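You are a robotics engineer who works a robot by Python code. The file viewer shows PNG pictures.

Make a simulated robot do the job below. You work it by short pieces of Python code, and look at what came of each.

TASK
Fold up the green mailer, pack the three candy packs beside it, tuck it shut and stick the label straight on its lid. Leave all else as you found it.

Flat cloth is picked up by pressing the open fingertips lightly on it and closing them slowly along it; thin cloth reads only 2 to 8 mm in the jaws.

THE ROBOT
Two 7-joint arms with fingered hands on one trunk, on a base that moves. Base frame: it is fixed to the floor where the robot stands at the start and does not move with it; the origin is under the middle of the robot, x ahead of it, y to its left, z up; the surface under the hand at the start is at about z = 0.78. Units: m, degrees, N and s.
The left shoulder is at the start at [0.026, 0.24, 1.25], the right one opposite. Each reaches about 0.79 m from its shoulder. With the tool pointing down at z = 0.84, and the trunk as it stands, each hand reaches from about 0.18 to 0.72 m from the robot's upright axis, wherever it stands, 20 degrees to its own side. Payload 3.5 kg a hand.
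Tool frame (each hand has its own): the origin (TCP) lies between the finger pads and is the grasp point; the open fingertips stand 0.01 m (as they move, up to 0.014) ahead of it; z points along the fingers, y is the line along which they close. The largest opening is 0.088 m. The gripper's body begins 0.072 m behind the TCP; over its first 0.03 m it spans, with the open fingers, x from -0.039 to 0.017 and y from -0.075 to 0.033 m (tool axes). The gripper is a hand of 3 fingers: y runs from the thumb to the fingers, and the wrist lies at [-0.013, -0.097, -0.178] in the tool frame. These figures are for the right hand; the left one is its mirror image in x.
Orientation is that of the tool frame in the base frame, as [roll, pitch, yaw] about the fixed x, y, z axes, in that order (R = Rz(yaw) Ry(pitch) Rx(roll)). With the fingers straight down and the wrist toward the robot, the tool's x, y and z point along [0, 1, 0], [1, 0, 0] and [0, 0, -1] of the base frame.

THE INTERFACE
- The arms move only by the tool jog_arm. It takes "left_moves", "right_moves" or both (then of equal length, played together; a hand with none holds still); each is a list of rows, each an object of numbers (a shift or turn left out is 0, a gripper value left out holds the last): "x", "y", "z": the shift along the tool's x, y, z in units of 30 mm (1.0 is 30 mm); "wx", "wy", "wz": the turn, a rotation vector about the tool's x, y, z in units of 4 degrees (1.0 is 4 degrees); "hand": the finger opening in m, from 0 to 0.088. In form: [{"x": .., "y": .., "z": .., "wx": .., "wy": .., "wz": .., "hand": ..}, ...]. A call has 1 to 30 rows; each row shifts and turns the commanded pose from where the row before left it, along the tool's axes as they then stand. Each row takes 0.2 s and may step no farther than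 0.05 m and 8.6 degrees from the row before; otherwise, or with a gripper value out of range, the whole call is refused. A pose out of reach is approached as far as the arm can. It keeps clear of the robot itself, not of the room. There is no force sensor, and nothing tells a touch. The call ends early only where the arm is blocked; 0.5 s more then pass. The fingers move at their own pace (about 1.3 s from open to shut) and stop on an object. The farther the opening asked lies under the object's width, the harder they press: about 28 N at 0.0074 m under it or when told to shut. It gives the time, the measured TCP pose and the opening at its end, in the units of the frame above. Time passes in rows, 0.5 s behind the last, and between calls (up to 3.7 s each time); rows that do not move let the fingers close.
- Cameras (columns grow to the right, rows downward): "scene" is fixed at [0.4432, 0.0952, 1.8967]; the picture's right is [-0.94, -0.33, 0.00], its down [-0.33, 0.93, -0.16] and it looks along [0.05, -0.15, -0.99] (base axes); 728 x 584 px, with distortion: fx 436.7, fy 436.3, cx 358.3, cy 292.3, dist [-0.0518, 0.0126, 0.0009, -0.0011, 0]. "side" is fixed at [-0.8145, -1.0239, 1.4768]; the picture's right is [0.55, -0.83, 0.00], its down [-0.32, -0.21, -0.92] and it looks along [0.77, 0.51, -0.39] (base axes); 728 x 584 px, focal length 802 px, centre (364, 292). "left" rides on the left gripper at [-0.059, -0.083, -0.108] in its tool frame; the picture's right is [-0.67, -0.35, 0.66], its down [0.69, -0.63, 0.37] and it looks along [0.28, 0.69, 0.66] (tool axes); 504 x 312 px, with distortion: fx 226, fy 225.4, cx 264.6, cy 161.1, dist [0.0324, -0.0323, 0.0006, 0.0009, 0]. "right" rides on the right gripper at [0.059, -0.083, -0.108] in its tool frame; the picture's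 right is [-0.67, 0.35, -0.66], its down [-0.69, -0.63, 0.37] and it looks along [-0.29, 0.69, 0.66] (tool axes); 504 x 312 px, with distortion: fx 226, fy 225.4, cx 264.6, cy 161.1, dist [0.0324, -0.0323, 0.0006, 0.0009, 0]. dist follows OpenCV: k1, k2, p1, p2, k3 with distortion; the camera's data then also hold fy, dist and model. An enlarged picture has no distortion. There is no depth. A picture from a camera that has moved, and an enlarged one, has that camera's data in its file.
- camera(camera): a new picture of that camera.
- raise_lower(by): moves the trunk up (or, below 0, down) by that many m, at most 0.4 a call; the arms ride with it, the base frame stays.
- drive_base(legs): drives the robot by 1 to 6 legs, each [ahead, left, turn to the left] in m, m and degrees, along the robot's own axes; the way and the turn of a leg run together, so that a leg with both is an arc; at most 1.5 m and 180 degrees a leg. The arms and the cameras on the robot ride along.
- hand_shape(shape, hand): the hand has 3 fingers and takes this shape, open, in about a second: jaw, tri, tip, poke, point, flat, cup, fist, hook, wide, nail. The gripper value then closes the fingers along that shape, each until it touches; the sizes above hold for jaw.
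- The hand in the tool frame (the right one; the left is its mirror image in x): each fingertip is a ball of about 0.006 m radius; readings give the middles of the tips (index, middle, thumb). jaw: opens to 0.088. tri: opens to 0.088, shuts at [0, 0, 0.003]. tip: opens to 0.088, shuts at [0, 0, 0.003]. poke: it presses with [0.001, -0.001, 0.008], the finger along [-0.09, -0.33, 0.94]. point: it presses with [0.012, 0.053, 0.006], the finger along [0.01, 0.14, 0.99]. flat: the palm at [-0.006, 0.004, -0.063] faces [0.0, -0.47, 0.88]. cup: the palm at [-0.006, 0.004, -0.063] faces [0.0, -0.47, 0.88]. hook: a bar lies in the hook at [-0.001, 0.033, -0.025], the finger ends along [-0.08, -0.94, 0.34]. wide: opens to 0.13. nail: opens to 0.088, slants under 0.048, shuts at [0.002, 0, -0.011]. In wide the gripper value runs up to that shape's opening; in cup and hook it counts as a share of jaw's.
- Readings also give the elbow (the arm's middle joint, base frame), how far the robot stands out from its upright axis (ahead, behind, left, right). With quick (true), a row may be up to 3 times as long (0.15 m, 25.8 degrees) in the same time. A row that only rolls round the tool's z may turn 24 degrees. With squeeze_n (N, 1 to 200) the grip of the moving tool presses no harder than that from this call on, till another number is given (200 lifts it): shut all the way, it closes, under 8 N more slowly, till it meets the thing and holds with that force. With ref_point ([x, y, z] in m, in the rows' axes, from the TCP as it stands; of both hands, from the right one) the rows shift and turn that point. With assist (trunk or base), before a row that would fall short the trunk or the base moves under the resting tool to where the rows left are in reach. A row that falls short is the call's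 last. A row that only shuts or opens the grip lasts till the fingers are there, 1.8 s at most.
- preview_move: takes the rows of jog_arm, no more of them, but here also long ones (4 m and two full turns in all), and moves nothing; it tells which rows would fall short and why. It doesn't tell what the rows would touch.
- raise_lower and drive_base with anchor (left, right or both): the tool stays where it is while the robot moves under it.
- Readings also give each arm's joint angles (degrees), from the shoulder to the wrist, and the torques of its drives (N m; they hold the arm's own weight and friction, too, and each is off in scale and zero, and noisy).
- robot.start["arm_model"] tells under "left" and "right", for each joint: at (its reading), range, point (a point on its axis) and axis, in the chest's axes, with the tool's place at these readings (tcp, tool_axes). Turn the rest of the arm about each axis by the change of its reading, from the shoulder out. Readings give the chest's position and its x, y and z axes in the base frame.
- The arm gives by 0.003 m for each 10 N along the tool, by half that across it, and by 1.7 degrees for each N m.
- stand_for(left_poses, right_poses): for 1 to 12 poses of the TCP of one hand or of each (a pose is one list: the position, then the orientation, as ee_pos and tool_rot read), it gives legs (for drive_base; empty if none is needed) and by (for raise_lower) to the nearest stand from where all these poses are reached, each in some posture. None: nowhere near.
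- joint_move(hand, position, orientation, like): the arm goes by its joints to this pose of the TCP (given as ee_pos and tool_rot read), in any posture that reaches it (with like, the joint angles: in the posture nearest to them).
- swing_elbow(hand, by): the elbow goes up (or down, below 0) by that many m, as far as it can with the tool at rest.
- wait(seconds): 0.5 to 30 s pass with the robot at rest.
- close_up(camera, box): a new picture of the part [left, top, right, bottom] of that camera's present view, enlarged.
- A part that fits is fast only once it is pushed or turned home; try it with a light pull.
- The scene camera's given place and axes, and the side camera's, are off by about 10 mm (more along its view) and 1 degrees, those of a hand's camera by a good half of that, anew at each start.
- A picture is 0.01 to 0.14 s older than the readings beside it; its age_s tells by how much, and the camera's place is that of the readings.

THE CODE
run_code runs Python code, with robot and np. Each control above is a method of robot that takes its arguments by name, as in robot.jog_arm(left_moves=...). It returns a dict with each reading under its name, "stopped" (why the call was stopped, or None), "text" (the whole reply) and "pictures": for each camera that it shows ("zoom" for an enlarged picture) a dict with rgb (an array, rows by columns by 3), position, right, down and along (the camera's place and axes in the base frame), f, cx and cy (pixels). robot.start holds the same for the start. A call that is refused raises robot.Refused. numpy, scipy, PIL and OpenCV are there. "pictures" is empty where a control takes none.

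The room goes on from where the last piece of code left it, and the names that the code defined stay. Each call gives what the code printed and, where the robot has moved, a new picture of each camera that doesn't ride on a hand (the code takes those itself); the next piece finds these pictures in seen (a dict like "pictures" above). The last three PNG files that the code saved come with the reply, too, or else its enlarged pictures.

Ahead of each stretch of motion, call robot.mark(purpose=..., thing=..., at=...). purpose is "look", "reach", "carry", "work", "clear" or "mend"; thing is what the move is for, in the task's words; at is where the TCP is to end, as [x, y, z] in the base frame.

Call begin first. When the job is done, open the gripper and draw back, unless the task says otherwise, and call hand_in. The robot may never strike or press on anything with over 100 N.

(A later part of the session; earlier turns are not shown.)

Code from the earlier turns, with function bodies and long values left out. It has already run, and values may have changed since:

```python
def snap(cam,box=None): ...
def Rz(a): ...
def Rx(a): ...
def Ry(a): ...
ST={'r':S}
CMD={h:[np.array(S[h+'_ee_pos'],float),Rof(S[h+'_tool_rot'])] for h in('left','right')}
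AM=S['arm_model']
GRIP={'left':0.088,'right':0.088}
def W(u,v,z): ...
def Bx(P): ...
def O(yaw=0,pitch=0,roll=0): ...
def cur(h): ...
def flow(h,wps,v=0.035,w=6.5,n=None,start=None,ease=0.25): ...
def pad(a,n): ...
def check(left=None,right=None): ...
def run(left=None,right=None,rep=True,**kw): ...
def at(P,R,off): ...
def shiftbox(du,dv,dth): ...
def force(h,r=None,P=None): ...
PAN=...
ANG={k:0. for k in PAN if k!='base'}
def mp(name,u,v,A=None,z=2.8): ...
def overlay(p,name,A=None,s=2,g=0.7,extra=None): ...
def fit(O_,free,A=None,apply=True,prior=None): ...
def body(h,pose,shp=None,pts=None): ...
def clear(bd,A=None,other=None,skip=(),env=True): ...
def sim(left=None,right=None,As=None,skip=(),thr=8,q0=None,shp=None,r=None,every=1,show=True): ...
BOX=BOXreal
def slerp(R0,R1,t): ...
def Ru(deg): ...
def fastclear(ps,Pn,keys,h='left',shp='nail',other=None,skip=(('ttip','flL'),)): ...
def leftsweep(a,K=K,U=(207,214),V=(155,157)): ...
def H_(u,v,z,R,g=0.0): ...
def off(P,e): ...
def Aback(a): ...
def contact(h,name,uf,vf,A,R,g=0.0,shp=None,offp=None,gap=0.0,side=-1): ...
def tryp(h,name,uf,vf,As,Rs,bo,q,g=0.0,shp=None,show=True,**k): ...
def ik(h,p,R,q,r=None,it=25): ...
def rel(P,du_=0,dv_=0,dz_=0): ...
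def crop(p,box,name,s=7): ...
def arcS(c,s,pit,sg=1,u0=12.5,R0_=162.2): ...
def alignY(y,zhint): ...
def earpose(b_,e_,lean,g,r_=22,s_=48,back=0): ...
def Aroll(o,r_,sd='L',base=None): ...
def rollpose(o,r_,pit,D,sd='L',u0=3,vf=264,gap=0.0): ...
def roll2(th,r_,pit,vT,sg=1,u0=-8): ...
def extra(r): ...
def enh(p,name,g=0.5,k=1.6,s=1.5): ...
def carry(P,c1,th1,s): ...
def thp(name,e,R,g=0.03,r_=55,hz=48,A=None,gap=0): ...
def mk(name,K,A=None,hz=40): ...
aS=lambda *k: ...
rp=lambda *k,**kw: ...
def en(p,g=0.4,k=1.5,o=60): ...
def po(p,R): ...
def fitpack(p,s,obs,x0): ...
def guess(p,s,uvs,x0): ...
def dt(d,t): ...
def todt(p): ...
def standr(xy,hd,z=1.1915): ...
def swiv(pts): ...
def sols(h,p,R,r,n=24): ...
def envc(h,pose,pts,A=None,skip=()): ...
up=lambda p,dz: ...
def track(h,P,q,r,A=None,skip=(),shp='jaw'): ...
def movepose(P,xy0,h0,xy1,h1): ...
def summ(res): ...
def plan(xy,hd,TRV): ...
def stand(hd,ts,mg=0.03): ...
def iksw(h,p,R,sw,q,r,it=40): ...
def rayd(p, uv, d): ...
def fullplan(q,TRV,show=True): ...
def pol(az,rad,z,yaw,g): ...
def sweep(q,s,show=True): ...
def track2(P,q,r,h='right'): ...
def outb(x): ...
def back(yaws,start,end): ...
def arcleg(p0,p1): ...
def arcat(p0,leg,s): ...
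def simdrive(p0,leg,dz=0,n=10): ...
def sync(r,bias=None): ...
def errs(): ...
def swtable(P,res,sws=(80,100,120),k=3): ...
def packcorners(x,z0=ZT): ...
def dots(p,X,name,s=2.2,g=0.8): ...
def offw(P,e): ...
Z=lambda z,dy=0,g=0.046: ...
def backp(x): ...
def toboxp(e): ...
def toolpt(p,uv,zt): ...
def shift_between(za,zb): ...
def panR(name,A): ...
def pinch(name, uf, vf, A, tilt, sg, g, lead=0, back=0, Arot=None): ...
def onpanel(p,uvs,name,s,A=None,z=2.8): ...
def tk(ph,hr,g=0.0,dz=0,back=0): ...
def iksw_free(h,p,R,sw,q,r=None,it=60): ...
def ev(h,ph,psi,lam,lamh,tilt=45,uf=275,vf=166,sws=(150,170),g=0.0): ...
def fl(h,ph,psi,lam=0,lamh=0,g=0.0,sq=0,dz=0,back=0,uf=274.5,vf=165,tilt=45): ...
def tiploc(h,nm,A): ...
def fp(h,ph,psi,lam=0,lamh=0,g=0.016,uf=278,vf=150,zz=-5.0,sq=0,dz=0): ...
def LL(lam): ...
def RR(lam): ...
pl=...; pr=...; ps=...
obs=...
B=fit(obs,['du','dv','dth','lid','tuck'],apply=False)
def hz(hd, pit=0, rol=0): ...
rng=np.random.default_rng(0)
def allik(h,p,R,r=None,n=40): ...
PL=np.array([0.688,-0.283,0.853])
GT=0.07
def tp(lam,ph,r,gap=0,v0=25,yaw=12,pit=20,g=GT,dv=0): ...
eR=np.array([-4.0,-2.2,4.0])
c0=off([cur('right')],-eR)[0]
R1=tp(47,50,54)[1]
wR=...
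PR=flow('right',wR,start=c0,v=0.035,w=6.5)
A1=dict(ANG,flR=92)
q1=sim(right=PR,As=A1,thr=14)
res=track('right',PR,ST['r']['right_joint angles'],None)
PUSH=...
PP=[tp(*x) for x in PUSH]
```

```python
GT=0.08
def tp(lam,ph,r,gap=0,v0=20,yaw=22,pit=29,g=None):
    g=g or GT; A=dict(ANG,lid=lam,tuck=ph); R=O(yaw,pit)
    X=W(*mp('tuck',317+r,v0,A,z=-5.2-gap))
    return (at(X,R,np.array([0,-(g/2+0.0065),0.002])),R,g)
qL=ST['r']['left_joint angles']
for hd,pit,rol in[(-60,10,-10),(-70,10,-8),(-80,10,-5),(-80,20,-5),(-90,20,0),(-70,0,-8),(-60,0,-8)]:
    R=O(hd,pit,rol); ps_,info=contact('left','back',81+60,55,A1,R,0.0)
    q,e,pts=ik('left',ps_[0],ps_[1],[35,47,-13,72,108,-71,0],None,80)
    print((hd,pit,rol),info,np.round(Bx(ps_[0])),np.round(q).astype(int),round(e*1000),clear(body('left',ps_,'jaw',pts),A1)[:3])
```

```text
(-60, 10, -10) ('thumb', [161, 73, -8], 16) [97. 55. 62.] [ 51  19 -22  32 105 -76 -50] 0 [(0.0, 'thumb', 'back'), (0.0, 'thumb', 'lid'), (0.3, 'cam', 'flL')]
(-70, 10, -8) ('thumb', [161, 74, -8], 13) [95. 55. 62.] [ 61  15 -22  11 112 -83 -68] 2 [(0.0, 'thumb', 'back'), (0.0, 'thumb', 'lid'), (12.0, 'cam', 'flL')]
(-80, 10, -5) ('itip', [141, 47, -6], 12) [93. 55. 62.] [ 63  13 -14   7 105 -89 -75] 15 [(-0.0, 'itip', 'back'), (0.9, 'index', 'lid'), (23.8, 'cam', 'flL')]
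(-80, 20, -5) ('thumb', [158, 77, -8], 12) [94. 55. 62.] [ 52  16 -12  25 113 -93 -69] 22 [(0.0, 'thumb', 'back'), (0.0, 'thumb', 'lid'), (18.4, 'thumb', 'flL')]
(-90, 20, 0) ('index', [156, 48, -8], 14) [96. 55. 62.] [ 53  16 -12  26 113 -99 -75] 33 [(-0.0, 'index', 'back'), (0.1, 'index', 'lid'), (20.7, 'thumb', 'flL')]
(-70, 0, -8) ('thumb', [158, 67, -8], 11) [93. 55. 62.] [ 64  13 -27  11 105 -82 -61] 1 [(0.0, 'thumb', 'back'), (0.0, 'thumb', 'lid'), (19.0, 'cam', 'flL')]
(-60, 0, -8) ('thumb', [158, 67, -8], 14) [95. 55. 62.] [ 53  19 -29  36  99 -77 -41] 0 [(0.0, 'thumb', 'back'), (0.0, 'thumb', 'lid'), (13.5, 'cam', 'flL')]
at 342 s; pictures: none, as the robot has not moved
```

```python
GB=0.07
for hd,pit,rol in[(-22,0,-45),(-30,0,-45),(-30,0,-60),(-35,-5,-55),(-40,0,-50),(-30,-10,-60)]:
  for vv in(108,98):
    R=O(hd,pit,rol); ps_,info=contact('left','back',81+48,vv,A1,R,GB,offp=np.array([0.002,GB/2+0.0062,0.003]))
    q,e,pts=ik('left',ps_[0],ps_[1],[35,47,-13,72,108,-71,20],None,80)
    print((hd,pit,rol,vv),info,np.round(Bx(ps_[0])),np.round(q).astype(int),round(e*1000),clear(body('left',ps_,'jaw',pts),A1)[:4])
```

```text
(-22, 0, -45, 108) ('itip', [134, 104, -6], 11) [ 54. 124.  53.] [ 43  25 -15  31 118 -80 -17] 0 [(-0.0, 'itip', 'back'), (3.1, 'ttip', 'outL'), (6.4, 'ttip', 'ebL'), (8.1, 'index', 'lid')]
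(-22, 0, -45, 98) ('ttip', [130, 128, -5], 83) [127. 114.  52.] [ 49  23 -24  25 122 -74 -19] 49 [(-2.6, 'ttip', 'outL'), (0.1, 'ttip', 'back'), (0.1, 'ttip', 'ebL'), (5.6, 'ttip', 'inL')]
(-30, 0, -45, 108) ('itip', [134, 104, -7], 11) [ 57. 129.  53.] [ 54  23 -20   8 126 -90 -29] 17 [(-0.0, 'itip', 'back'), (9.5, 'index', 'outL'), (9.5, 'mtip', 'ebL'), (9.8, 'index', 'lid')]
(-30, 0, -45, 98) ('itip', [134, 94, -6], 11) [ 57. 119.  53.] [ 55  21 -14   7 120 -90 -29] 14 [(-0.0, 'itip', 'back'), (3.5, 'ttip', 'outL'), (6.8, 'ttip', 'ebL'), (9.7, 'index', 'lid')]
(-30, 0, -60, 108) ('itip', [135, 106, -7], 10) [ 57. 130.  53.] [ 54  24 -38   5 155 -95 -24] 40 [(0.0, 'itip', 'back'), (9.3, 'mtip', 'ebL'), (9.7, 'index', 'outL'), (9.9, 'mtip', 'inL')]
(-30, 0, -60, 98) ('itip', [135, 96, -7], 10) [ 57. 120.  53.] [  53   22  -20    6  139 -101  -20] 52 [(0.0, 'itip', 'back'), (4.0, 'ttip', 'outL'), (7.3, 'ttip', 'ebL'), (11.5, 'ttip', 'inL')]
(-35, -5, -55, 108) ('itip', [135, 106, -7], 11) [ 61. 135.  55.] [  60   21  -22    3  132 -101  -27] 51 [(0.0, 'itip', 'back'), (9.8, 'mtip', 'ebL'), (10.2, 'itip', 'inL'), (11.2, 'mtip', 'outL')]
(-35, -5, -55, 98) ('itip', [135, 96, -7], 11) [ 61. 125.  55.] [  61   20  -24    3  134 -101  -28] 49 [(0.0, 'itip', 'back'), (13.9, 'index', 'lid'), (14.5, 'ttip', 'outL'), (16.7, 'mtip', 'inL')]
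(-40, 0, -50, 108) ('itip', [135, 105, -7], 11) [ 62. 135.  53.] [  56   22   -6    6  116 -104  -25] 55 [(-0.0, 'itip', 'back'), (10.3, 'itip', 'inL'), (10.5, 'mtip', 'ebL'), (11.8, 'mtip', 'outL')]
(-40, 0, -50, 98) ('itip', [135, 95, -7], 11) [ 62. 125.  53.] [  56   21   -7    6  117 -103  -25] 52 [(-0.0, 'itip', 'back'), (12.8, 'index', 'lid'), (15.5, 'ttip', 'outL'), (15.7, 'index', 'flL')]
(-30, -10, -60, 108) ('itip', [135, 106, -7], 10) [ 61. 135.  56.] [  59   22  -20    3  132 -104  -21] 60 [(0.0, 'itip', 'back'), (9.2, 'mtip', 'ebL'), (9.8, 'mtip', 'inL'), (10.8, 'mtip', 'outL')]
(-30, -10, -60, 98) ('itip', [135, 96, -7], 10) [ 61. 125.  56.] [  60   21  -21    3  133 -103  -21] 57 [(-0.0, 'itip', 'back'), (14.0, 'ttip', 'outL'), (14.9, 'index', 'lid'), (16.2, 'mtip', 'inL')]
at 342 s; pictures: none, as the robot has not moved
```

```python
GB=0.088
for hd,pit,rol in[(-22,0,-45),(-22,8,-40),(-26,10,-40),(-26,15,-40),(-30,15,-35),(-35,15,-35),(-35,20,-30)]:
  for vv in(104,):
    R=O(hd,pit,rol); ps_,info=contact('left','back',81+54,vv,A1,R,GB,offp=np.array([0.002,GB/2+0.0062,0.003]))
    q,e,pts=ik('left',ps_[0],ps_[1],[35,47,-13,72,108,-71,20],None,80)
    print((hd,pit,rol,vv),info,np.round(Bx(ps_[0])),np.round(q).astype(int),round(e*1000),clear(body('left',ps_,'jaw',pts),dict(A1,lid=47))[:5])
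```

```text
(-22, 0, -45, 104) ('itip', [140, 100, -6], 11) [ 46. 123.  59.] [ 39  27 -16  40 118 -80 -13] 0 [(-0.0, 'itip', 'back'), (4.9, 'index', 'lid'), (6.0, 'ttip', 'outL'), (6.1, 'index', 'flL'), (7.1, 'index', 'ebL')]
(-22, 8, -40, 104) ('itip', [140, 100, -7], 11) [ 45. 119.  54.] [ 29  28 -14  55 109 -67 -13] 0 [(-2.8, 'ttip', 'outL'), (0.0, 'itip', 'back'), (1.2, 'index', 'lid'), (2.3, 'index', 'flL'), (2.3, 'ttip', 'efL')]
(-26, 10, -40, 104) ('itip', [140, 100, -7], 11) [ 46. 121.  52.] [ 31  27 -13  50 113 -71 -19] 0 [(0.0, 'itip', 'back'), (1.5, 'index', 'lid'), (1.6, 'ttip', 'outL'), (2.6, 'index', 'flL'), (4.5, 'index', 'ebL')]
(-26, 15, -40, 104) ('index', [157, 116, -8], 12) [ 46. 118.  49.] [ 28  25 -10  53 112 -66 -22] 0 [(-4.2, 'ttip', 'outL'), (-0.0, 'index', 'back'), (0.0, 'index', 'lid'), (1.2, 'index', 'flL'), (1.7, 'ttip', 'ebL')]
(-30, 15, -35, 104) ('index', [158, 114, -8], 12) [ 47. 122.  48.] [ 29  26 -11  53 111 -68 -25] 0 [(0.0, 'index', 'back'), (0.0, 'index', 'lid'), (1.2, 'index', 'flL'), (3.0, 'index', 'outL'), (3.7, 'index', 'ebL')]
(-35, 15, -35, 104) ('itip', [139, 100, -7], 12) [ 49. 126.  48.] [ 34  26 -11  44 115 -75 -30] 0 [(-0.0, 'itip', 'back'), (1.1, 'index', 'lid'), (2.3, 'index', 'flL'), (3.9, 'index', 'outL'), (4.7, 'index', 'ebL')]
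(-35, 20, -30, 104) ('index', [158, 114, -8], 14) [ 51. 124.  44.] [ 29  25  -9  51 112 -68 -35] 0 [(0.0, 'index', 'back'), (0.0, 'index', 'lid'), (1.3, 'index', 'flL'), (3.2, 'index', 'outL'), (3.6, 'index', 'ebL')]
at 342 s; pictures: none, as the robot has not moved
```

```python
def tp(lam,ph,r,gap=0,v0=78,yaw=14,pit=29,g=None):
    g=g or GT; A=dict(ANG,lid=lam,tuck=ph); R=O(yaw,pit)
    X=W(*mp('tuck',317+r,v0,A,z=-5.2-gap))
    return (at(X,R,np.array([0,-(g/2+0.0065),0.002])),R,g)
R1=tp(47,50,54)[1]
wR=[rel([c0],-34,-20,2)[0][:2]+(0.02,),
    (W(-108,-152,170),slerp(c0[1],R1,0.3),0.02),
    (W(-85,-95,245),slerp(c0[1],R1,0.65),GT),
    rel([tp(47,50,54,gap=26)],0,-45,0)[0],tp(47,50,54,gap=2)]
PR=flow('right',wR,start=c0,v=0.04,w=6.5)
eL=np.array([-3.0,-5.6,-0.3])
l0=off([cur('left')],-eL)[0]
RB=O(-27,4,-45); BL,info=contact('left','back',81+54,104,A1,RB,GB,offp=np.array([0.002,GB/2+0.0062,0.003]),gap=1.0); print(info,np.round(Bx(BL[0])))
wL=[rel([l0],-10,2,0)[0][:2]+(0.016,),rel([l0],-42,20,-2)[0][:2]+(0.016,),
    (W(-72,172,128),slerp(l0[1],RB,0.22),0.03),
    (W(-5,205,105),slerp(l0[1],RB,0.62),GB),
    rel([BL],14,48,18)[0],rel([BL],10,6,2)[0],BL]
PL_=flow('left',wL,start=l0,v=0.04,w=7)
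print(len(PR),len(PL_))
a=[l0]*(len(PR)-3)+PL_; b=pad(PR,len(a))
q1=sim(a,b,A1,thr=12)
print(summ(track('left',PL_,ST['r']['left_joint angles'],None)))
PP=[tp(*x) for x in PUSH]
sim([BL],PP,As=[dict(A1,lid=x[0],tuck=x[1]) for x in PUSH],q0=q1,thr=20,skip=[('r','ttip','tuck')]+[('l','*',k) for k in PAN])
```

```text
('itip', [140, 100, -8], 12) [ 48. 125.  56.]
16 19
0  L itip/flL:-4 thumb/tuck:8 R itip/flR:2
1  L itip/flL:-4 thumb/tuck:8
2  L itip/flL:-4 thumb/tuck:8
3  L itip/flL:-4 thumb/tuck:8
4  L itip/flL:-4 thumb/tuck:8
5  L itip/flL:-4 thumb/tuck:8
6  L itip/flL:-4 thumb/tuck:8
7  L itip/flL:-4 thumb/tuck:8
8  L itip/flL:-4 thumb/tuck:8
9  L itip/flL:-4 thumb/tuck:8
10  L itip/flL:-4 thumb/tuck:8
11  L itip/flL:-4 thumb/tuck:8
12  L itip/flL:-4 thumb/tuck:8
13  L thumb/flL:2 thumb/tuck:12
14  L ttip/flL:5
15  R ttip/tuck:0
16  R ttip/tuck:0
17  R ttip/tuck:0
18  R ttip/tuck:0
19  R ttip/tuck:0
20  R ttip/tuck:0
21  R ttip/tuck:0
22  R ttip/tuck:0
23  R ttip/tuck:0
24  R ttip/tuck:0
25  R ttip/tuck:0
26  R ttip/tuck:0
27  R ttip/tuck:0
28  R ttip/tuck:0
29  L SHORT 8  R ttip/tuck:0
30  R ttip/tuck:0
31  L itip/back:1 index/lid:6 index/flL:7 index/outL:7 R ttip/tuck:0
{'left': [47.0, 35.0, -55.0, 33.0, -61.0, 69.0, 112.0], 'right': [79.0, -2.0, -88.0, 86.0, 44.0, -113.0, 141.0]}
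card 544 env (508.0, 'itip', 'disp1') err 8 lim 3 j4 5 j2 61 dq 22 sw [-154, -122, -94, -97, -94, -97] q [48, 35, -57, 33, -59, 69, 111]
0  R thumb/tuck:7
1  R thumb/tuck:7
2  R thumb/tuck:7
3  R thumb/tuck:6
4  R thumb/tuck:5
5  R thumb/tuck:3
6  R thumb/tuck:2 thumb/lid:17
7  R thumb/tuck:2 thumb/lid:14
8  R thumb/tuck:2 thumb/lid:12 ttip/front:17
9  R thumb/tuck:2 ttip/front:9 thumb/lid:12 itip/flL:19
{'left': [47.0, 35.0, -55.0, 33.0, -61.0, 69.0, 112.0], 'right': [73.0, -8.0, -101.0, 70.0, 34.0, -98.0, 143.0]}
at 342 s; pictures: none, as the robot has not moved
```

```python
def qs(h,P,q=None,ev=2):
    res=track(h,P,q if q is not None else ST['r'][h+'_joint angles'],None)
    for i,x in enumerate(res):
        if i%ev==0 or i==len(res)-1: print(i,np.round(Bx(P[i][0])).astype(int),np.round(x[0]).astype(int),'e%.0f sw%d'%(x[1]*1000,x[2]))
    return res
qs('left',PL_)
Rm=O(25,12,-22)
wL=[rel([l0],-10,2,0)[0][:2]+(0.016,),rel([l0],-42,20,-2)[0][:2]+(0.016,),
    (W(-68,172,130),slerp(l0[1],Rm,0.4),0.03),
    (W(-15,190,110),Rm,GB),(W(45,168,85),slerp(Rm,RB,0.7),GB),
    rel([BL],8,8,4)[0],BL]
PL_=flow('left',wL,start=l0,v=0.04,w=7); print(len(PL_)); _=qs('left',PL_)
```

```text
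0 [-42 116 129] [ -6  23 -31 114 -35 -62 157] e0 sw-154
2 [-77 140 127] [-12  30 -30 119 -36 -58 159] e0 sw-145
4 [-75 163 128] [-11  44 -29 118 -31 -46 157] e0 sw-122
6 [-66 179 127] [ -7  55 -30 114 -30 -30 156] e0 sw-103
8 [-39 195 118] [  3  61 -33 102 -37  -7 154] e0 sw-94
10 [ -7 205 106] [ 14  59 -36  85 -45  20 145] e0 sw-95
12 [ 25 203  96] [ 29  54 -42  66 -51  43 132] e0 sw-97
14 [ 52 190  86] [ 43  44 -50  41 -57  65 117] e0 sw-98
16 [ 62 172  73] [ 57  28 -60   5 -59  88  95] e8 sw-94
18 [ 48 125  56] [ 48  35 -57  33 -59  69 111] e0 sw-97
21
0 [-42 116 129] [ -6  23 -31 114 -35 -62 157] e0 sw-154
2 [-77 140 127] [-12  29 -30 119 -35 -60 157] e0 sw-147
4 [-74 163 129] [ -9  39 -29 121 -21 -60 147] e0 sw-131
6 [-62 176 129] [ -4  49 -31 122  -7 -60 137] e0 sw-117
8 [-37 186 119] [  7  56 -36 117   8 -59 125] e0 sw-107
10 [-10 190 108] [ 20  61 -45 110  20 -52 111] e0 sw-98
12 [ 14 187 100] [ 32  66 -58  98  32 -25  92] e0 sw-85
14 [ 34 178  93] [ 61  65 -99  83  48   8  76] e0 sw-58
16 [ 46 167  84] [  72   54 -122   66   36   35   85] e0 sw-38
18 [ 53 150  72] [  70   43 -127   48   25   56   89] e0 sw-31
20 [ 48 125  56] [  66   34 -129   33   19   69   89] e0 sw-29
at 342 s; pictures: none, as the robot has not moved
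```

```python
def mkL(Rm):
    wL=[rel([l0],-10,2,0)[0][:2]+(0.016,),rel([l0],-42,20,-2)[0][:2]+(0.016,),
    (W(-68,172,130),slerp(l0[1],Rm,0.35),0.03),
    (W(-15,185,110),Rm,GB),(W(42,160,85),slerp(Rm,RB,0.7),GB),
    rel([BL],7,6,4)[0],BL]
    return flow('left',wL,start=l0,v=0.04,w=7)
for m in[(25,0,-15),(25,-10,-15),(15,-5,-5),(30,0,-5),(20,5,-5),(10,0,-15),(30,10,0)]:
    P=mkL(O(*m)); res=track('left',P,ST['r']['left_joint angles'],None); print(m,len(P),'q6max',int(max(x[0][5] for x in res)),summ(res)[40:])
```

```text
(25, 0, -15) 23 q6max -25 r 0 lim 14 j4 33 j2 64 dq 27 sw [-154, -132, -109, -97, -84, -105, -111] q [45, 33, -43, 33, 146, -73, -26]
(25, -10, -15) 23 q6max -39 r 0 lim 14 j4 33 j2 65 dq 19 sw [-154, -131, -105, -94, -93, -111, -117] q [44, 32, -37, 33, 140, -74, -25]
(15, -5, -5) 25 q6max -39 r 0 lim 14 j4 33 j2 64 dq 18 sw [-154, -133, -110, -97, -92, -100, -115, -115] q [44, 32, -39, 33, 142, -74, -25]
(30, 0, -5) 25 q6max -41 r 0 lim 14 j4 33 j2 56 dq 17 sw [-154, -135, -119, -113, -103, -108, -121, -121] q [43, 31, -32, 33, 136, -76, -23]
(20, 5, -5) 24 q6max -27 r 0 lim 14 j4 33 j2 62 dq 24 sw [-154, -133, -113, -104, -89, -100, -111] q [45, 33, -43, 33, 146, -73, -26]
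(10, 0, -15) 22 q6max -12 r 0 lim 10 j4 33 j2 70 dq 38 sw [-154, -129, -100, -83, -78, -100, -103] q [47, 34, -51, 33, 154, -70, -29]
(30, 10, 0) 26 q6max -32 r 0 lim 14 j4 33 j2 57 dq 20 sw [-154, -137, -125, -121, -105, -97, -114, -116] q [44, 32, -38, 33, 141, -74, -25]
at 342 s; pictures: none, as the robot has not moved
```

```python
GT=0.074
def tp(lam,ph,r,gap=0,v0=78,yaw=16,pit=32,g=None):
    g=g or GT; A=dict(ANG,lid=lam,tuck=ph); R=O(yaw,pit)
    X=W(*mp('tuck',317+r,v0,A,z=-5.2-gap))
    return (at(X,R,np.array([0,-(g/2+0.0065),0.002])),R,g)
R1=tp(47,50,54)[1]
wR=[rel([c0],-34,-20,2)[0][:2]+(0.022,),
    (W(-108,-152,170),slerp(c0[1],R1,0.3),0.022),
    (W(-85,-95,245),slerp(c0[1],R1,0.65),GT),
    rel([tp(47,50,54,gap=26)],0,-45,0)[0],tp(47,50,54,gap=2)]
PR=flow('right',wR,start=c0,v=0.04,w=6.5)
def steps(P,g0,mn=0.006):
    out=[]; g=g0; gs=[x[2] for x in P]
    for i,x in enumerate(P):
        rest=[y for y in gs[i:]]
        t=x[2]
        if abs(t-g)>=mn:
            fin=next((y for j,y in enumerate(rest) if j+1==len(rest) or abs(rest[j+1]-y)<1e-6),t)
            g=fin if abs(fin-t)<mn else t
        out.append((x[0],x[1],g))
    return out
PR=steps(PR,GRIP['right']); PL_=steps(mkL(O(28,-5,-10)),0.0)
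PL_=[(x[0],x[1],max(x[2],0.016)) for x in PL_]
print([round(x[2],3) for x in PR],[round(x[2],3) for x in PL_])
a=[l0]*(len(PR)-3)+PL_; b=pad(PR,len(a))
q1=sim(a,b,A1,thr=12,skip=[('r','ttip','tuck'),('l','itip','flL'),('l','thumb','tuck')])
PP=[tp(*x) for x in PUSH]
sim([BL],PP,As=[dict(A1,lid=x[0],tuck=x[1]) for x in PUSH],q0=q1,thr=20,skip=[('r','ttip','tuck')]+[('l','*',k) for k in PAN])
print(check(off(a,eL),off(b+PP,eR)[:len(b)]),check(None,off(PR+PP,eR)))
```

```text
[0.022, 0.022, 0.022, 0.022, 0.022, 0.022, 0.04, 0.054, 0.067, 0.074, 0.074, 0.074, 0.074, 0.074, 0.074, 0.074] [0.016, 0.016, 0.016, 0.02, 0.02, 0.027, 0.027, 0.039, 0.048, 0.058, 0.067, 0.077, 0.088, 0.088, 0.088, 0.088, 0.088, 0.088, 0.088, 0.088, 0.088, 0.088, 0.088, 0.088]
0  L thumb/flL:-3 R itip/flR:2
1  L thumb/flL:-3
2  L thumb/flL:-3
3  L thumb/flL:-3
4  L thumb/flL:-3
5  L thumb/flL:-3
6  L thumb/flL:-3
7  L thumb/flL:-3
8  L thumb/flL:-3
9  L thumb/flL:-3
10  L thumb/flL:-3
11  L thumb/flL:-3
12  L thumb/flL:-3
13  L thumb/flL:4
14  L ttip/flL:4
15  R thumb/tuck:8
16  R thumb/tuck:8
17  L cam/other:11 R thumb/tuck:8 cam/other:11
18  L cam/other:10 R thumb/tuck:8 cam/other:10
19  L wrist/other:11 R thumb/tuck:8 cam/other:11
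20  L wrist/other:6 R cam/other:6 thumb/tuck:8
21  L wrist/other:6 R cam/other:6 thumb/tuck:8
22  R thumb/tuck:8
23  R thumb/tuck:8
24  R thumb/tuck:8
25  R thumb/tuck:8
26  R thumb/tuck:8
27  R thumb/tuck:8
28  R thumb/tuck:8
29  R thumb/tuck:8
30  R thumb/tuck:8
31  R thumb/tuck:8
32  L itip/outL:12 R thumb/tuck:8
33  L itip/outL:6 itip/back:8 itip/topL:9 itip/ebL:9 R thumb/tuck:8
34  L itip/outL:5 itip/back:7 itip/ebL:7 itip/topL:9 R thumb/tuck:8
35  L itip/back:8 itip/lid:10 itip/ebL:11 index/outL:11 R thumb/tuck:8
36  L itip/back:1 index/lid:6 index/flL:7 index/outL:7 R thumb/tuck:8
{'left': [43.0, 31.0, -34.0, 33.0, 138.0, -75.0, -24.0], 'right': [79.0, -2.0, -91.0, 88.0, 41.0, -113.0, 142.0]}
0  R thumb/tuck:7
1  R thumb/tuck:7
2  R thumb/tuck:7
3  R thumb/tuck:6
4  R thumb/tuck:5
5  R thumb/tuck:4 itip/lid:20
6  R thumb/tuck:3 itip/lid:19
7  R thumb/tuck:2 thumb/lid:17
8  R thumb/tuck:2 thumb/lid:16 ttip/front:17 itip/flL:19
9  R thumb/tuck:2 ttip/front:9 itip/lid:13 itip/flL:17
{'left': [43.0, 31.0, -34.0, 33.0, 138.0, -75.0, -24.0], 'right': [73.0, -8.0, -103.0, 71.0, 31.0, -99.0, 146.0]}
right hand would fall short: row 20, 21, 22, 23, 24, 25, 26 (row 20: the arm would meet the other arm; short by 0.007 m and 0.0 degrees; the last pose is in reach with the trunk moved by -0.05 m; with assist the robot looks for a place from which the rows are in reach)
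right fingertips at the last pose, as now bent (base frame): [[0.444, 0.262, 0.898], [0.445, 0.248, 0.899], [0.415, 0.252, 0.881]]
True False
at 342 s; pictures: scene, side
```

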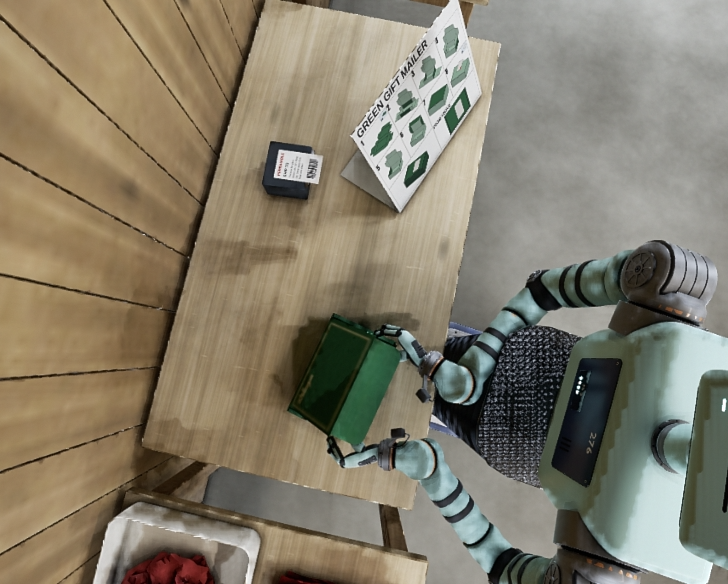

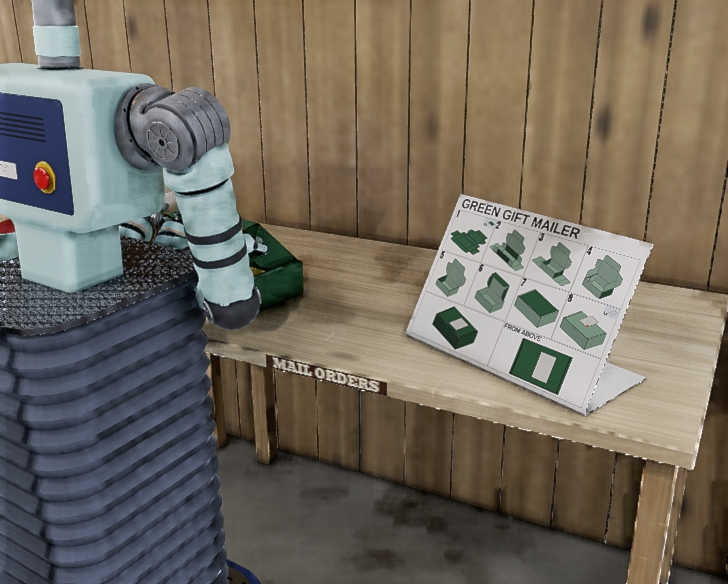

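```python
wR=[rel([c0],-34,-20,2)[0][:2]+(0.022,),
    (W(-108,-152,170),slerp(c0[1],R1,0.3),0.022),
    (W(-85,-110,243),slerp(c0[1],R1,0.65),GT),
    tp(47,50,54,gap=22,v0=-50),tp(47,50,54,gap=7,v0=-10)]
PR=steps(flow('right',wR,start=c0,v=0.04,w=6.5,ease=0.15),GRIP['right'])
n0=len(PR)-4; nrest=len(PL_)-4
ss=np.linspace(0,1,nrest+1)[1:]
PR2=PR+[tp(47,50,54,gap=7-5*s**3,v0=-10+88*(s-np.sin(2*np.pi*s)/(2*np.pi)*0.3)) for s in ss]
a=[l0]*n0+PL_; b=PR2; print(len(a),len(b))
q1=sim(a,b,A1,thr=25,skip=[('r','ttip','tuck'),('r','thumb','tuck')]+[('l','*',k) for k in PAN])
ok=check(off(a,eL),off(b,eR)); print(ok)
if ok:
    robot.mark(purpose='reach',thing='tuck flap and rear corner of the mailer',at=[float(x) for x in b[-1][0]])
    a=off(a,eL); a[:n0]=[cur('left')]*n0
    run(a,off(b,eR)); ANG.update(flL=91,flR=91)
    print(force('left'),force('right'))
    pr=snap('right'); pl=snap('left'); overlay(pr,'a.png',s=2,g=0.55); overlay(pl,'b.png',s=2,g=0.55)
    ps=snap('scene',[240,270,440,470]); overlay(ps,'c.png',s=1.5)
```

```text
35 35
0  R itip/flR:6
1  R itip/flR:24
{'left': [43.0, 31.0, -34.0, 33.0, 138.0, -75.0, -24.0], 'right': [79.0, -2.0, -91.0, 88.0, 42.0, -113.0, 143.0]}
True
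left tcp [ 47.6 126.1  55.5] err [-3.5 -4.7 -1.1] [ 0.3 -0.3  0.2] open 0.0789 tips [[90.5, 101.6, 59.9], [95.9, 109.0, 49.4], [0.4, 145.9, 51.3]]
   q [40.4, 30.8, -27.8, 37.9, 130.7, -75.7, -20.6] tau [13.99, 5.94, 2.38, 2.98, 0.41, 0.19, 0.02] elbow [0.2366, 0.4297, 1.0645]
right tcp [-52.7  88.2 215.8] err [-2.7 -1.8  4.8] [ 0.2  0.2 -0.1] open 0.0736 tips [[-18.4, 103.0, 235.5], [-13.3, 90.0, 234.9], [-87.7, 79.4, 190.9]]
   q [56.9, -4.2, -74.2, 89.6, 17.6, -110.4, 117.8] tau [9.55, -2.24, 4.89, 2.54, -0.38, -0.25, 0.09] elbow [0.2621, -0.0762, 1.0746]
t 350.2 chest [-0.0168, 0.0763, 1.2532] base [-0.0013, 0.0739, -0.1]
[ 0.9  0.1 -0.6] [ 1.3  0.9 -1.1]
at 353 s; pictures: scene, side, a.png, b.png, c.png
```

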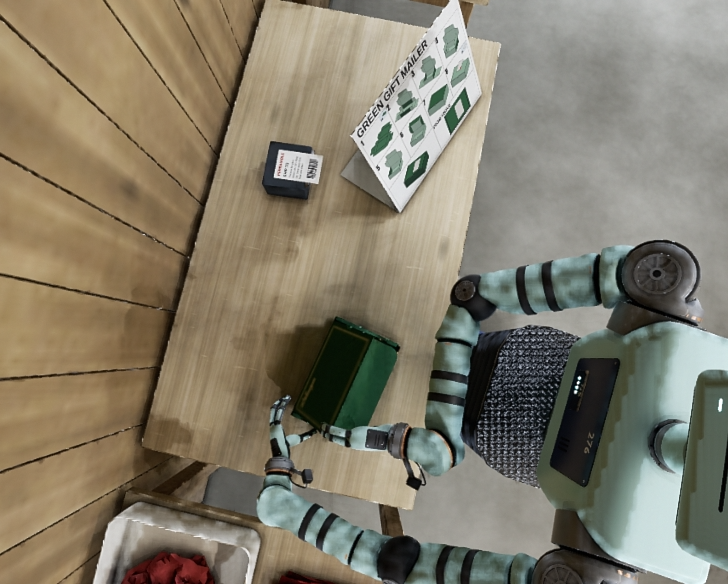

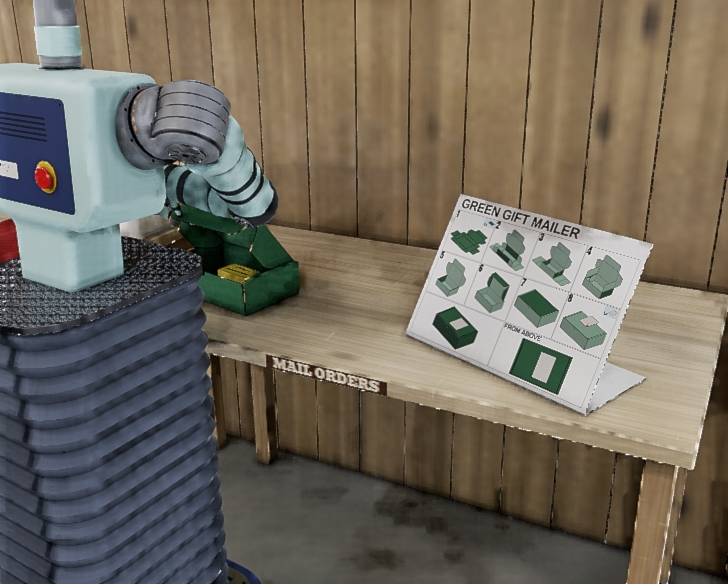

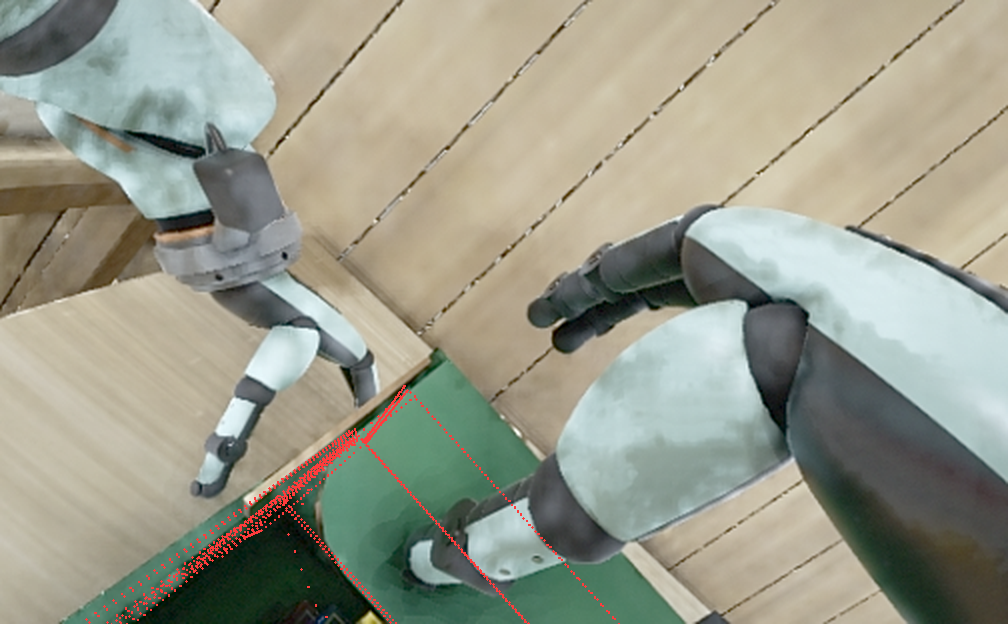

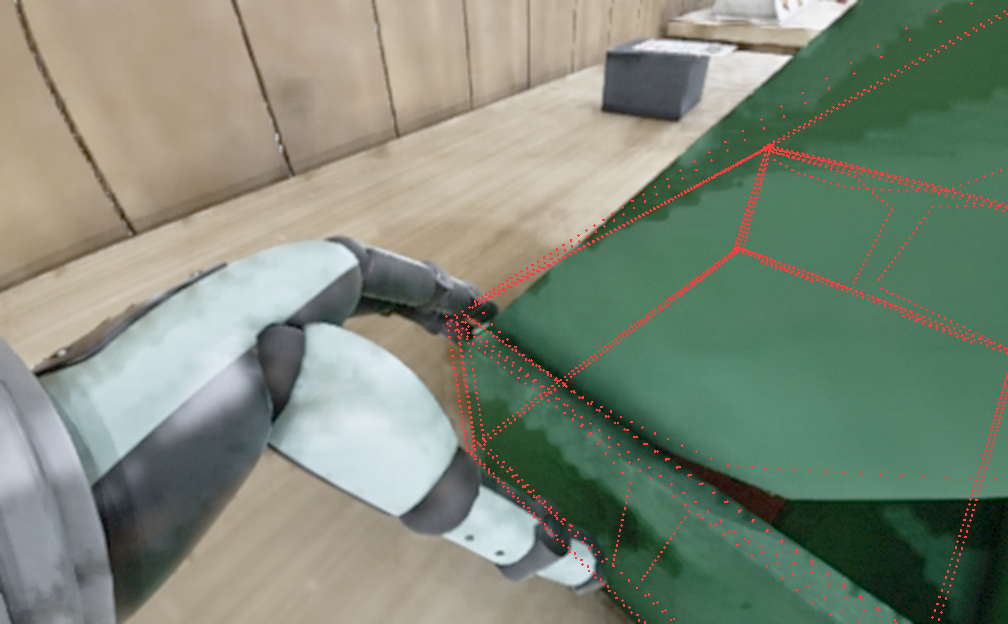

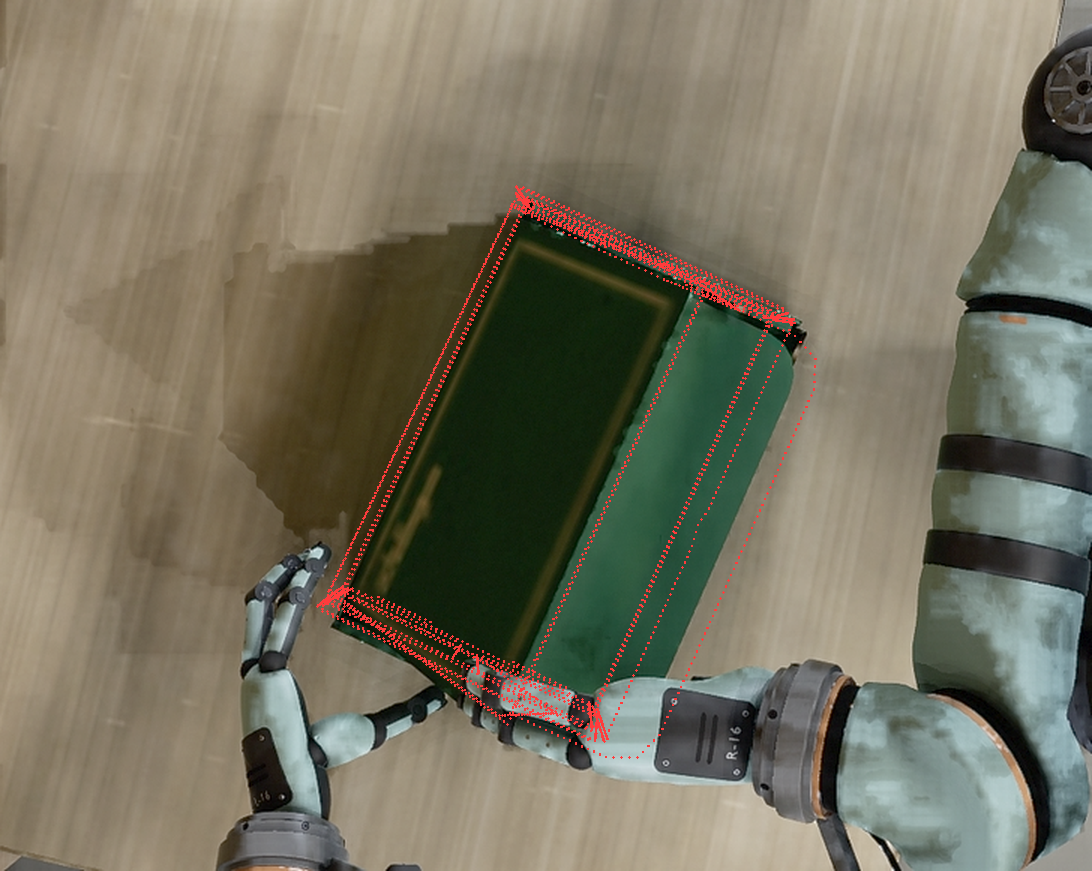

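```python
zs=snap('side',[195,195,315,325])
obs=[(pr,2,(437,351),('lid',317,116,0)),(pr,2,(246,501),('flL',287,180.2,1.4)),(pl,2,(786,498),('flL',227,180.6,0)),(pl,2,(497,316),('lid',158,116,0)),
(ps,1.5,(333,624),('outL',83,202.5,0)),(ps,1.5,(803,335),('front',-157,-123.7,1.4)),(ps,1.5,(690,291),('lid',317,-116,0)),(ps,1.5,(794,368),('tuck',382,-105,1.4))]
B=fit(obs,['du','dv','dth','lid','tuck'],apply=False)
overlay(pr,'a.png',B,s=2,g=0.55); overlay(pl,'b.png',B,s=2,g=0.55); overlay(ps,'c.png',B,s=1.5)
print(tiploc('right','tuck',B),tiploc('left','back',B))
```

```text
{'du': (-11.9, 0.3), 'dv': (4.7, 0.2), 'dth': (0.3, 0.1), 'lid': (39.6, 0.1), 'tuck': (72.8, 1.3)} res mm [3.2, 1.8, 2.2, 6.2, 3.4, 4.6, 3.6, 4.4]
[[292.7, 98.4, -25.2], [288.3, 85.4, -22.7], [373.8, 75.1, -9.6]] [[139.8, 96.4, -19.9], [129.3, 103.8, -25.5], [130.3, 141.2, 69.8]]
at 355 s; pictures: a.png, b.png, c.png
```

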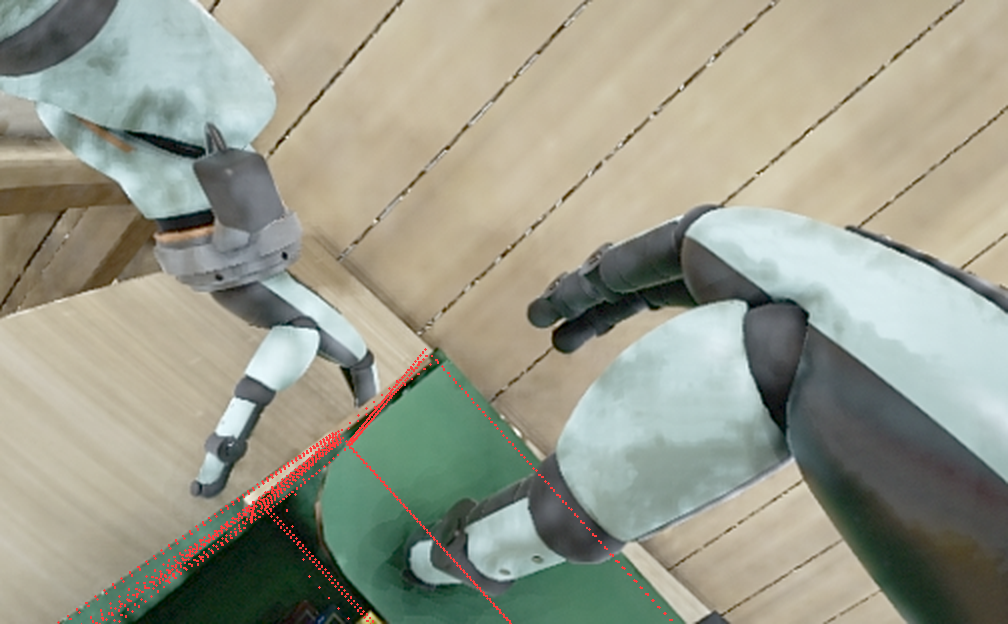

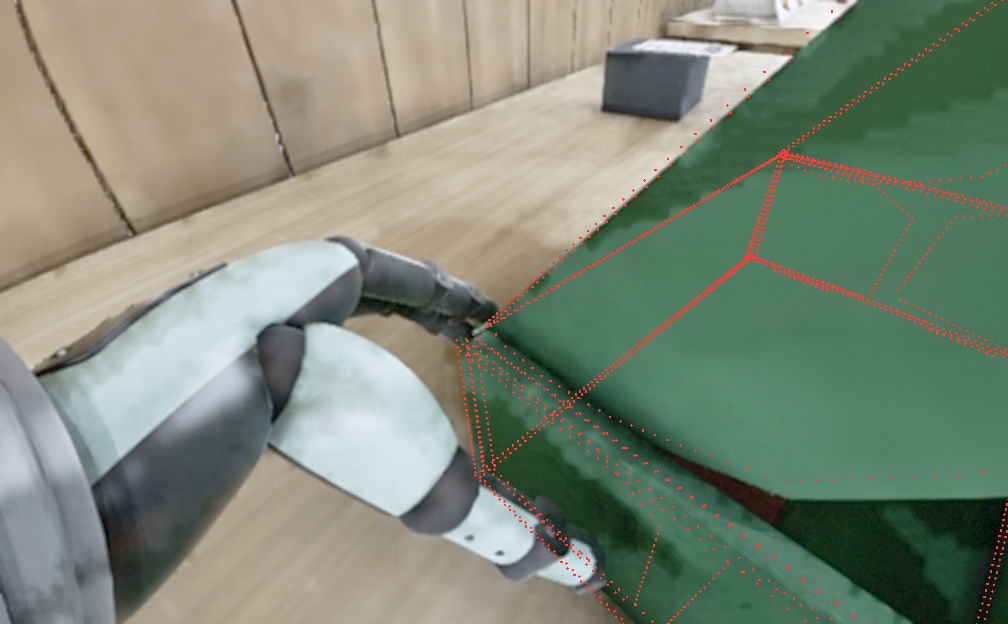

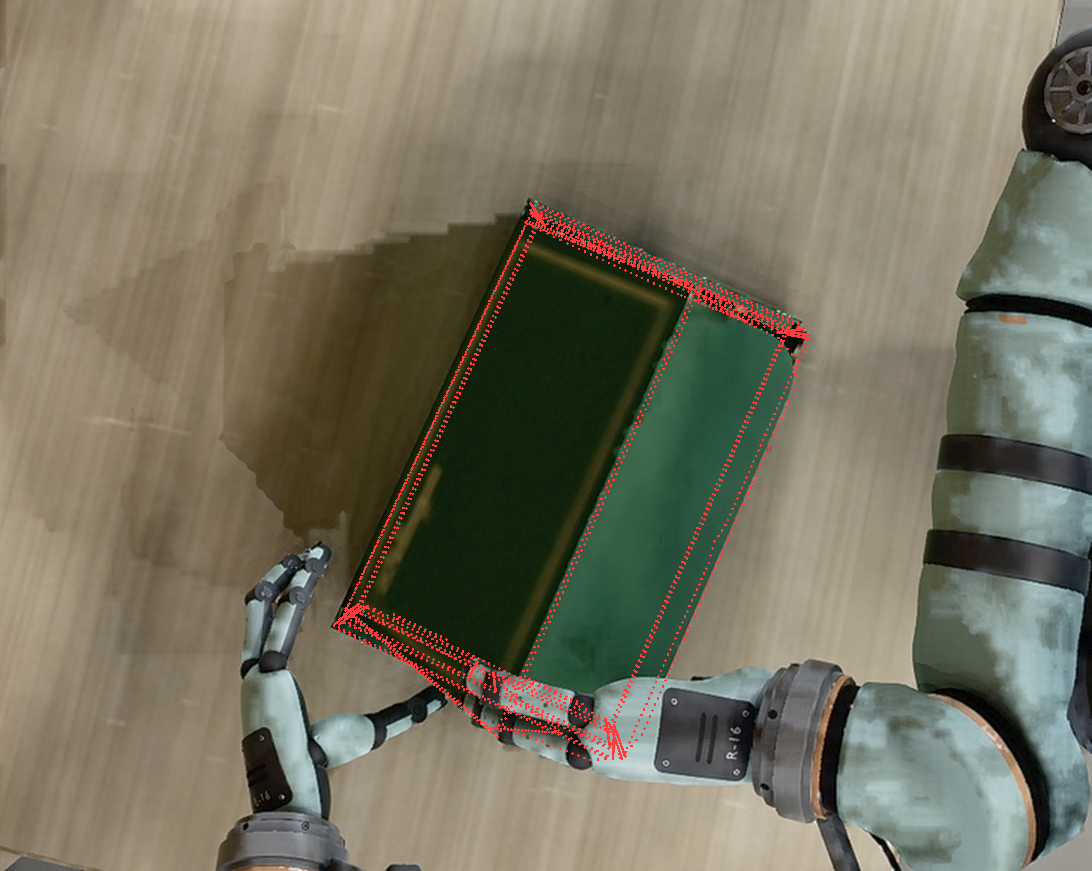

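```python
shiftbox(-11.5,5.0,0.3); ANG.update(lid=40,tuck=69); A1=dict(ANG)
print(tiploc('right','tuck',ANG))
eL=np.array([-3.5,-4.9,-1.0]); eR=np.array([-2.9,-1.9,4.4])
RB=CMD['left'][1]; BL,info=contact('left','back',81+54,103,A1,RB,GB,offp=np.array([0.002,GB/2+0.0062,0.003]),gap=0.3); print(info,np.round(Bx(BL[0])))
PUSH=[(41,73,56,-0.3),(43,79,55,-0.8),(46,86,53,-1.2),(50,93,51,-1.6),(53,99,50,-2),(56,104,49,-2),(58,107,48,-2)]
Rk=CMD['right'][1]
def tp(lam,ph,r,gap=0,v0=75,R=None,g=None):
    g=g or GT; A=dict(ANG,lid=lam,tuck=ph); R=Rk if R is None else R
    X=W(*mp('tuck',317+r,v0,A,z=-5.2-gap))
    return (at(X,R,np.array([0,-(g/2+0.0065),0.002])),R,g)
b=[cur('right')]+off([tp(*x) for x in PUSH],eR); a=flow('left',off([BL],eL),n=2)
print([np.round(Bx(x[0]),1).tolist() for x in b])
b2=off([tp(*x) for x in[(62,109,47,-2),(66,108,46,-2),(70,106,46,-2)]],eR)
if check(a,b+b2):
    robot.mark(purpose='work',thing='fold the tuck flap in and lower the lid',at=[float(x) for x in b[-1][0]])
    run(a,b); ANG.update(lid=58,tuck=106)
    print(force('left'),force('right'))
    pr=snap('right'); pl=snap('left'); overlay(pr,'a.png',s=2,g=0.55); overlay(pl,'b.png',s=2,g=0.55)
    zs=snap('side',[195,215,315,325]); overlay(zs,'c.png',s=1.5,g=0.6)
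```

```text
[[293.5, 98.1, -27.1], [289.0, 85.0, -24.9], [373.5, 74.8, -6.7]]
('itip', [140, 99, -7], 11) [ 47. 124.  56.]
[[-38.1, 85.3, 211.0], [-38.2, 86.6, 203.1], [-38.5, 86.6, 192.2], [-37.9, 86.6, 179.1], [-37.1, 86.6, 164.5], [-35.3, 86.6, 153.7], [-33.8, 86.6, 144.4], [-32.6, 86.6, 139.0]]
left tcp [ 47.4 123.9  56.6] err [-3.6 -5.5 -0.7] [ 0.1 -0.2  0.3] open 0.0788 tips [[90.2, 98.7, 61.1], [95.6, 106.6, 50.5], [0.2, 143.8, 52.4]]
   q [37.0, 33.1, -27.9, 44.3, 130.0, -74.4, -18.4] tau [12.98, 5.53, 2.67, 2.93, 0.45, -0.03, -0.02] elbow [0.2197, 0.4432, 1.0597]
right tcp [-38.5  85.  143.7] err [-5.8 -1.6  4.7] [0.1 0.4 0.1] open 0.0724 tips [[-4.0, 99.8, 163.3], [1.0, 86.7, 162.6], [-73.5, 76.2, 118.9]]
   q [62.5, -4.8, -88.7, 78.5, 20.5, -103.1, 132.2] tau [10.01, -0.55, 4.74, 0.97, -0.37, -0.46, 0.07] elbow [0.2716, -0.0654, 1.0899]
t 359.6 chest [-0.018, 0.0768, 1.2531] base [-0.0013, 0.0739, -0.1]
[-0.2 -0.7 -0.7] [ 3.2  0.9 -2.2]
at 363 s; pictures: scene, side, a.png, b.png, c.png
```

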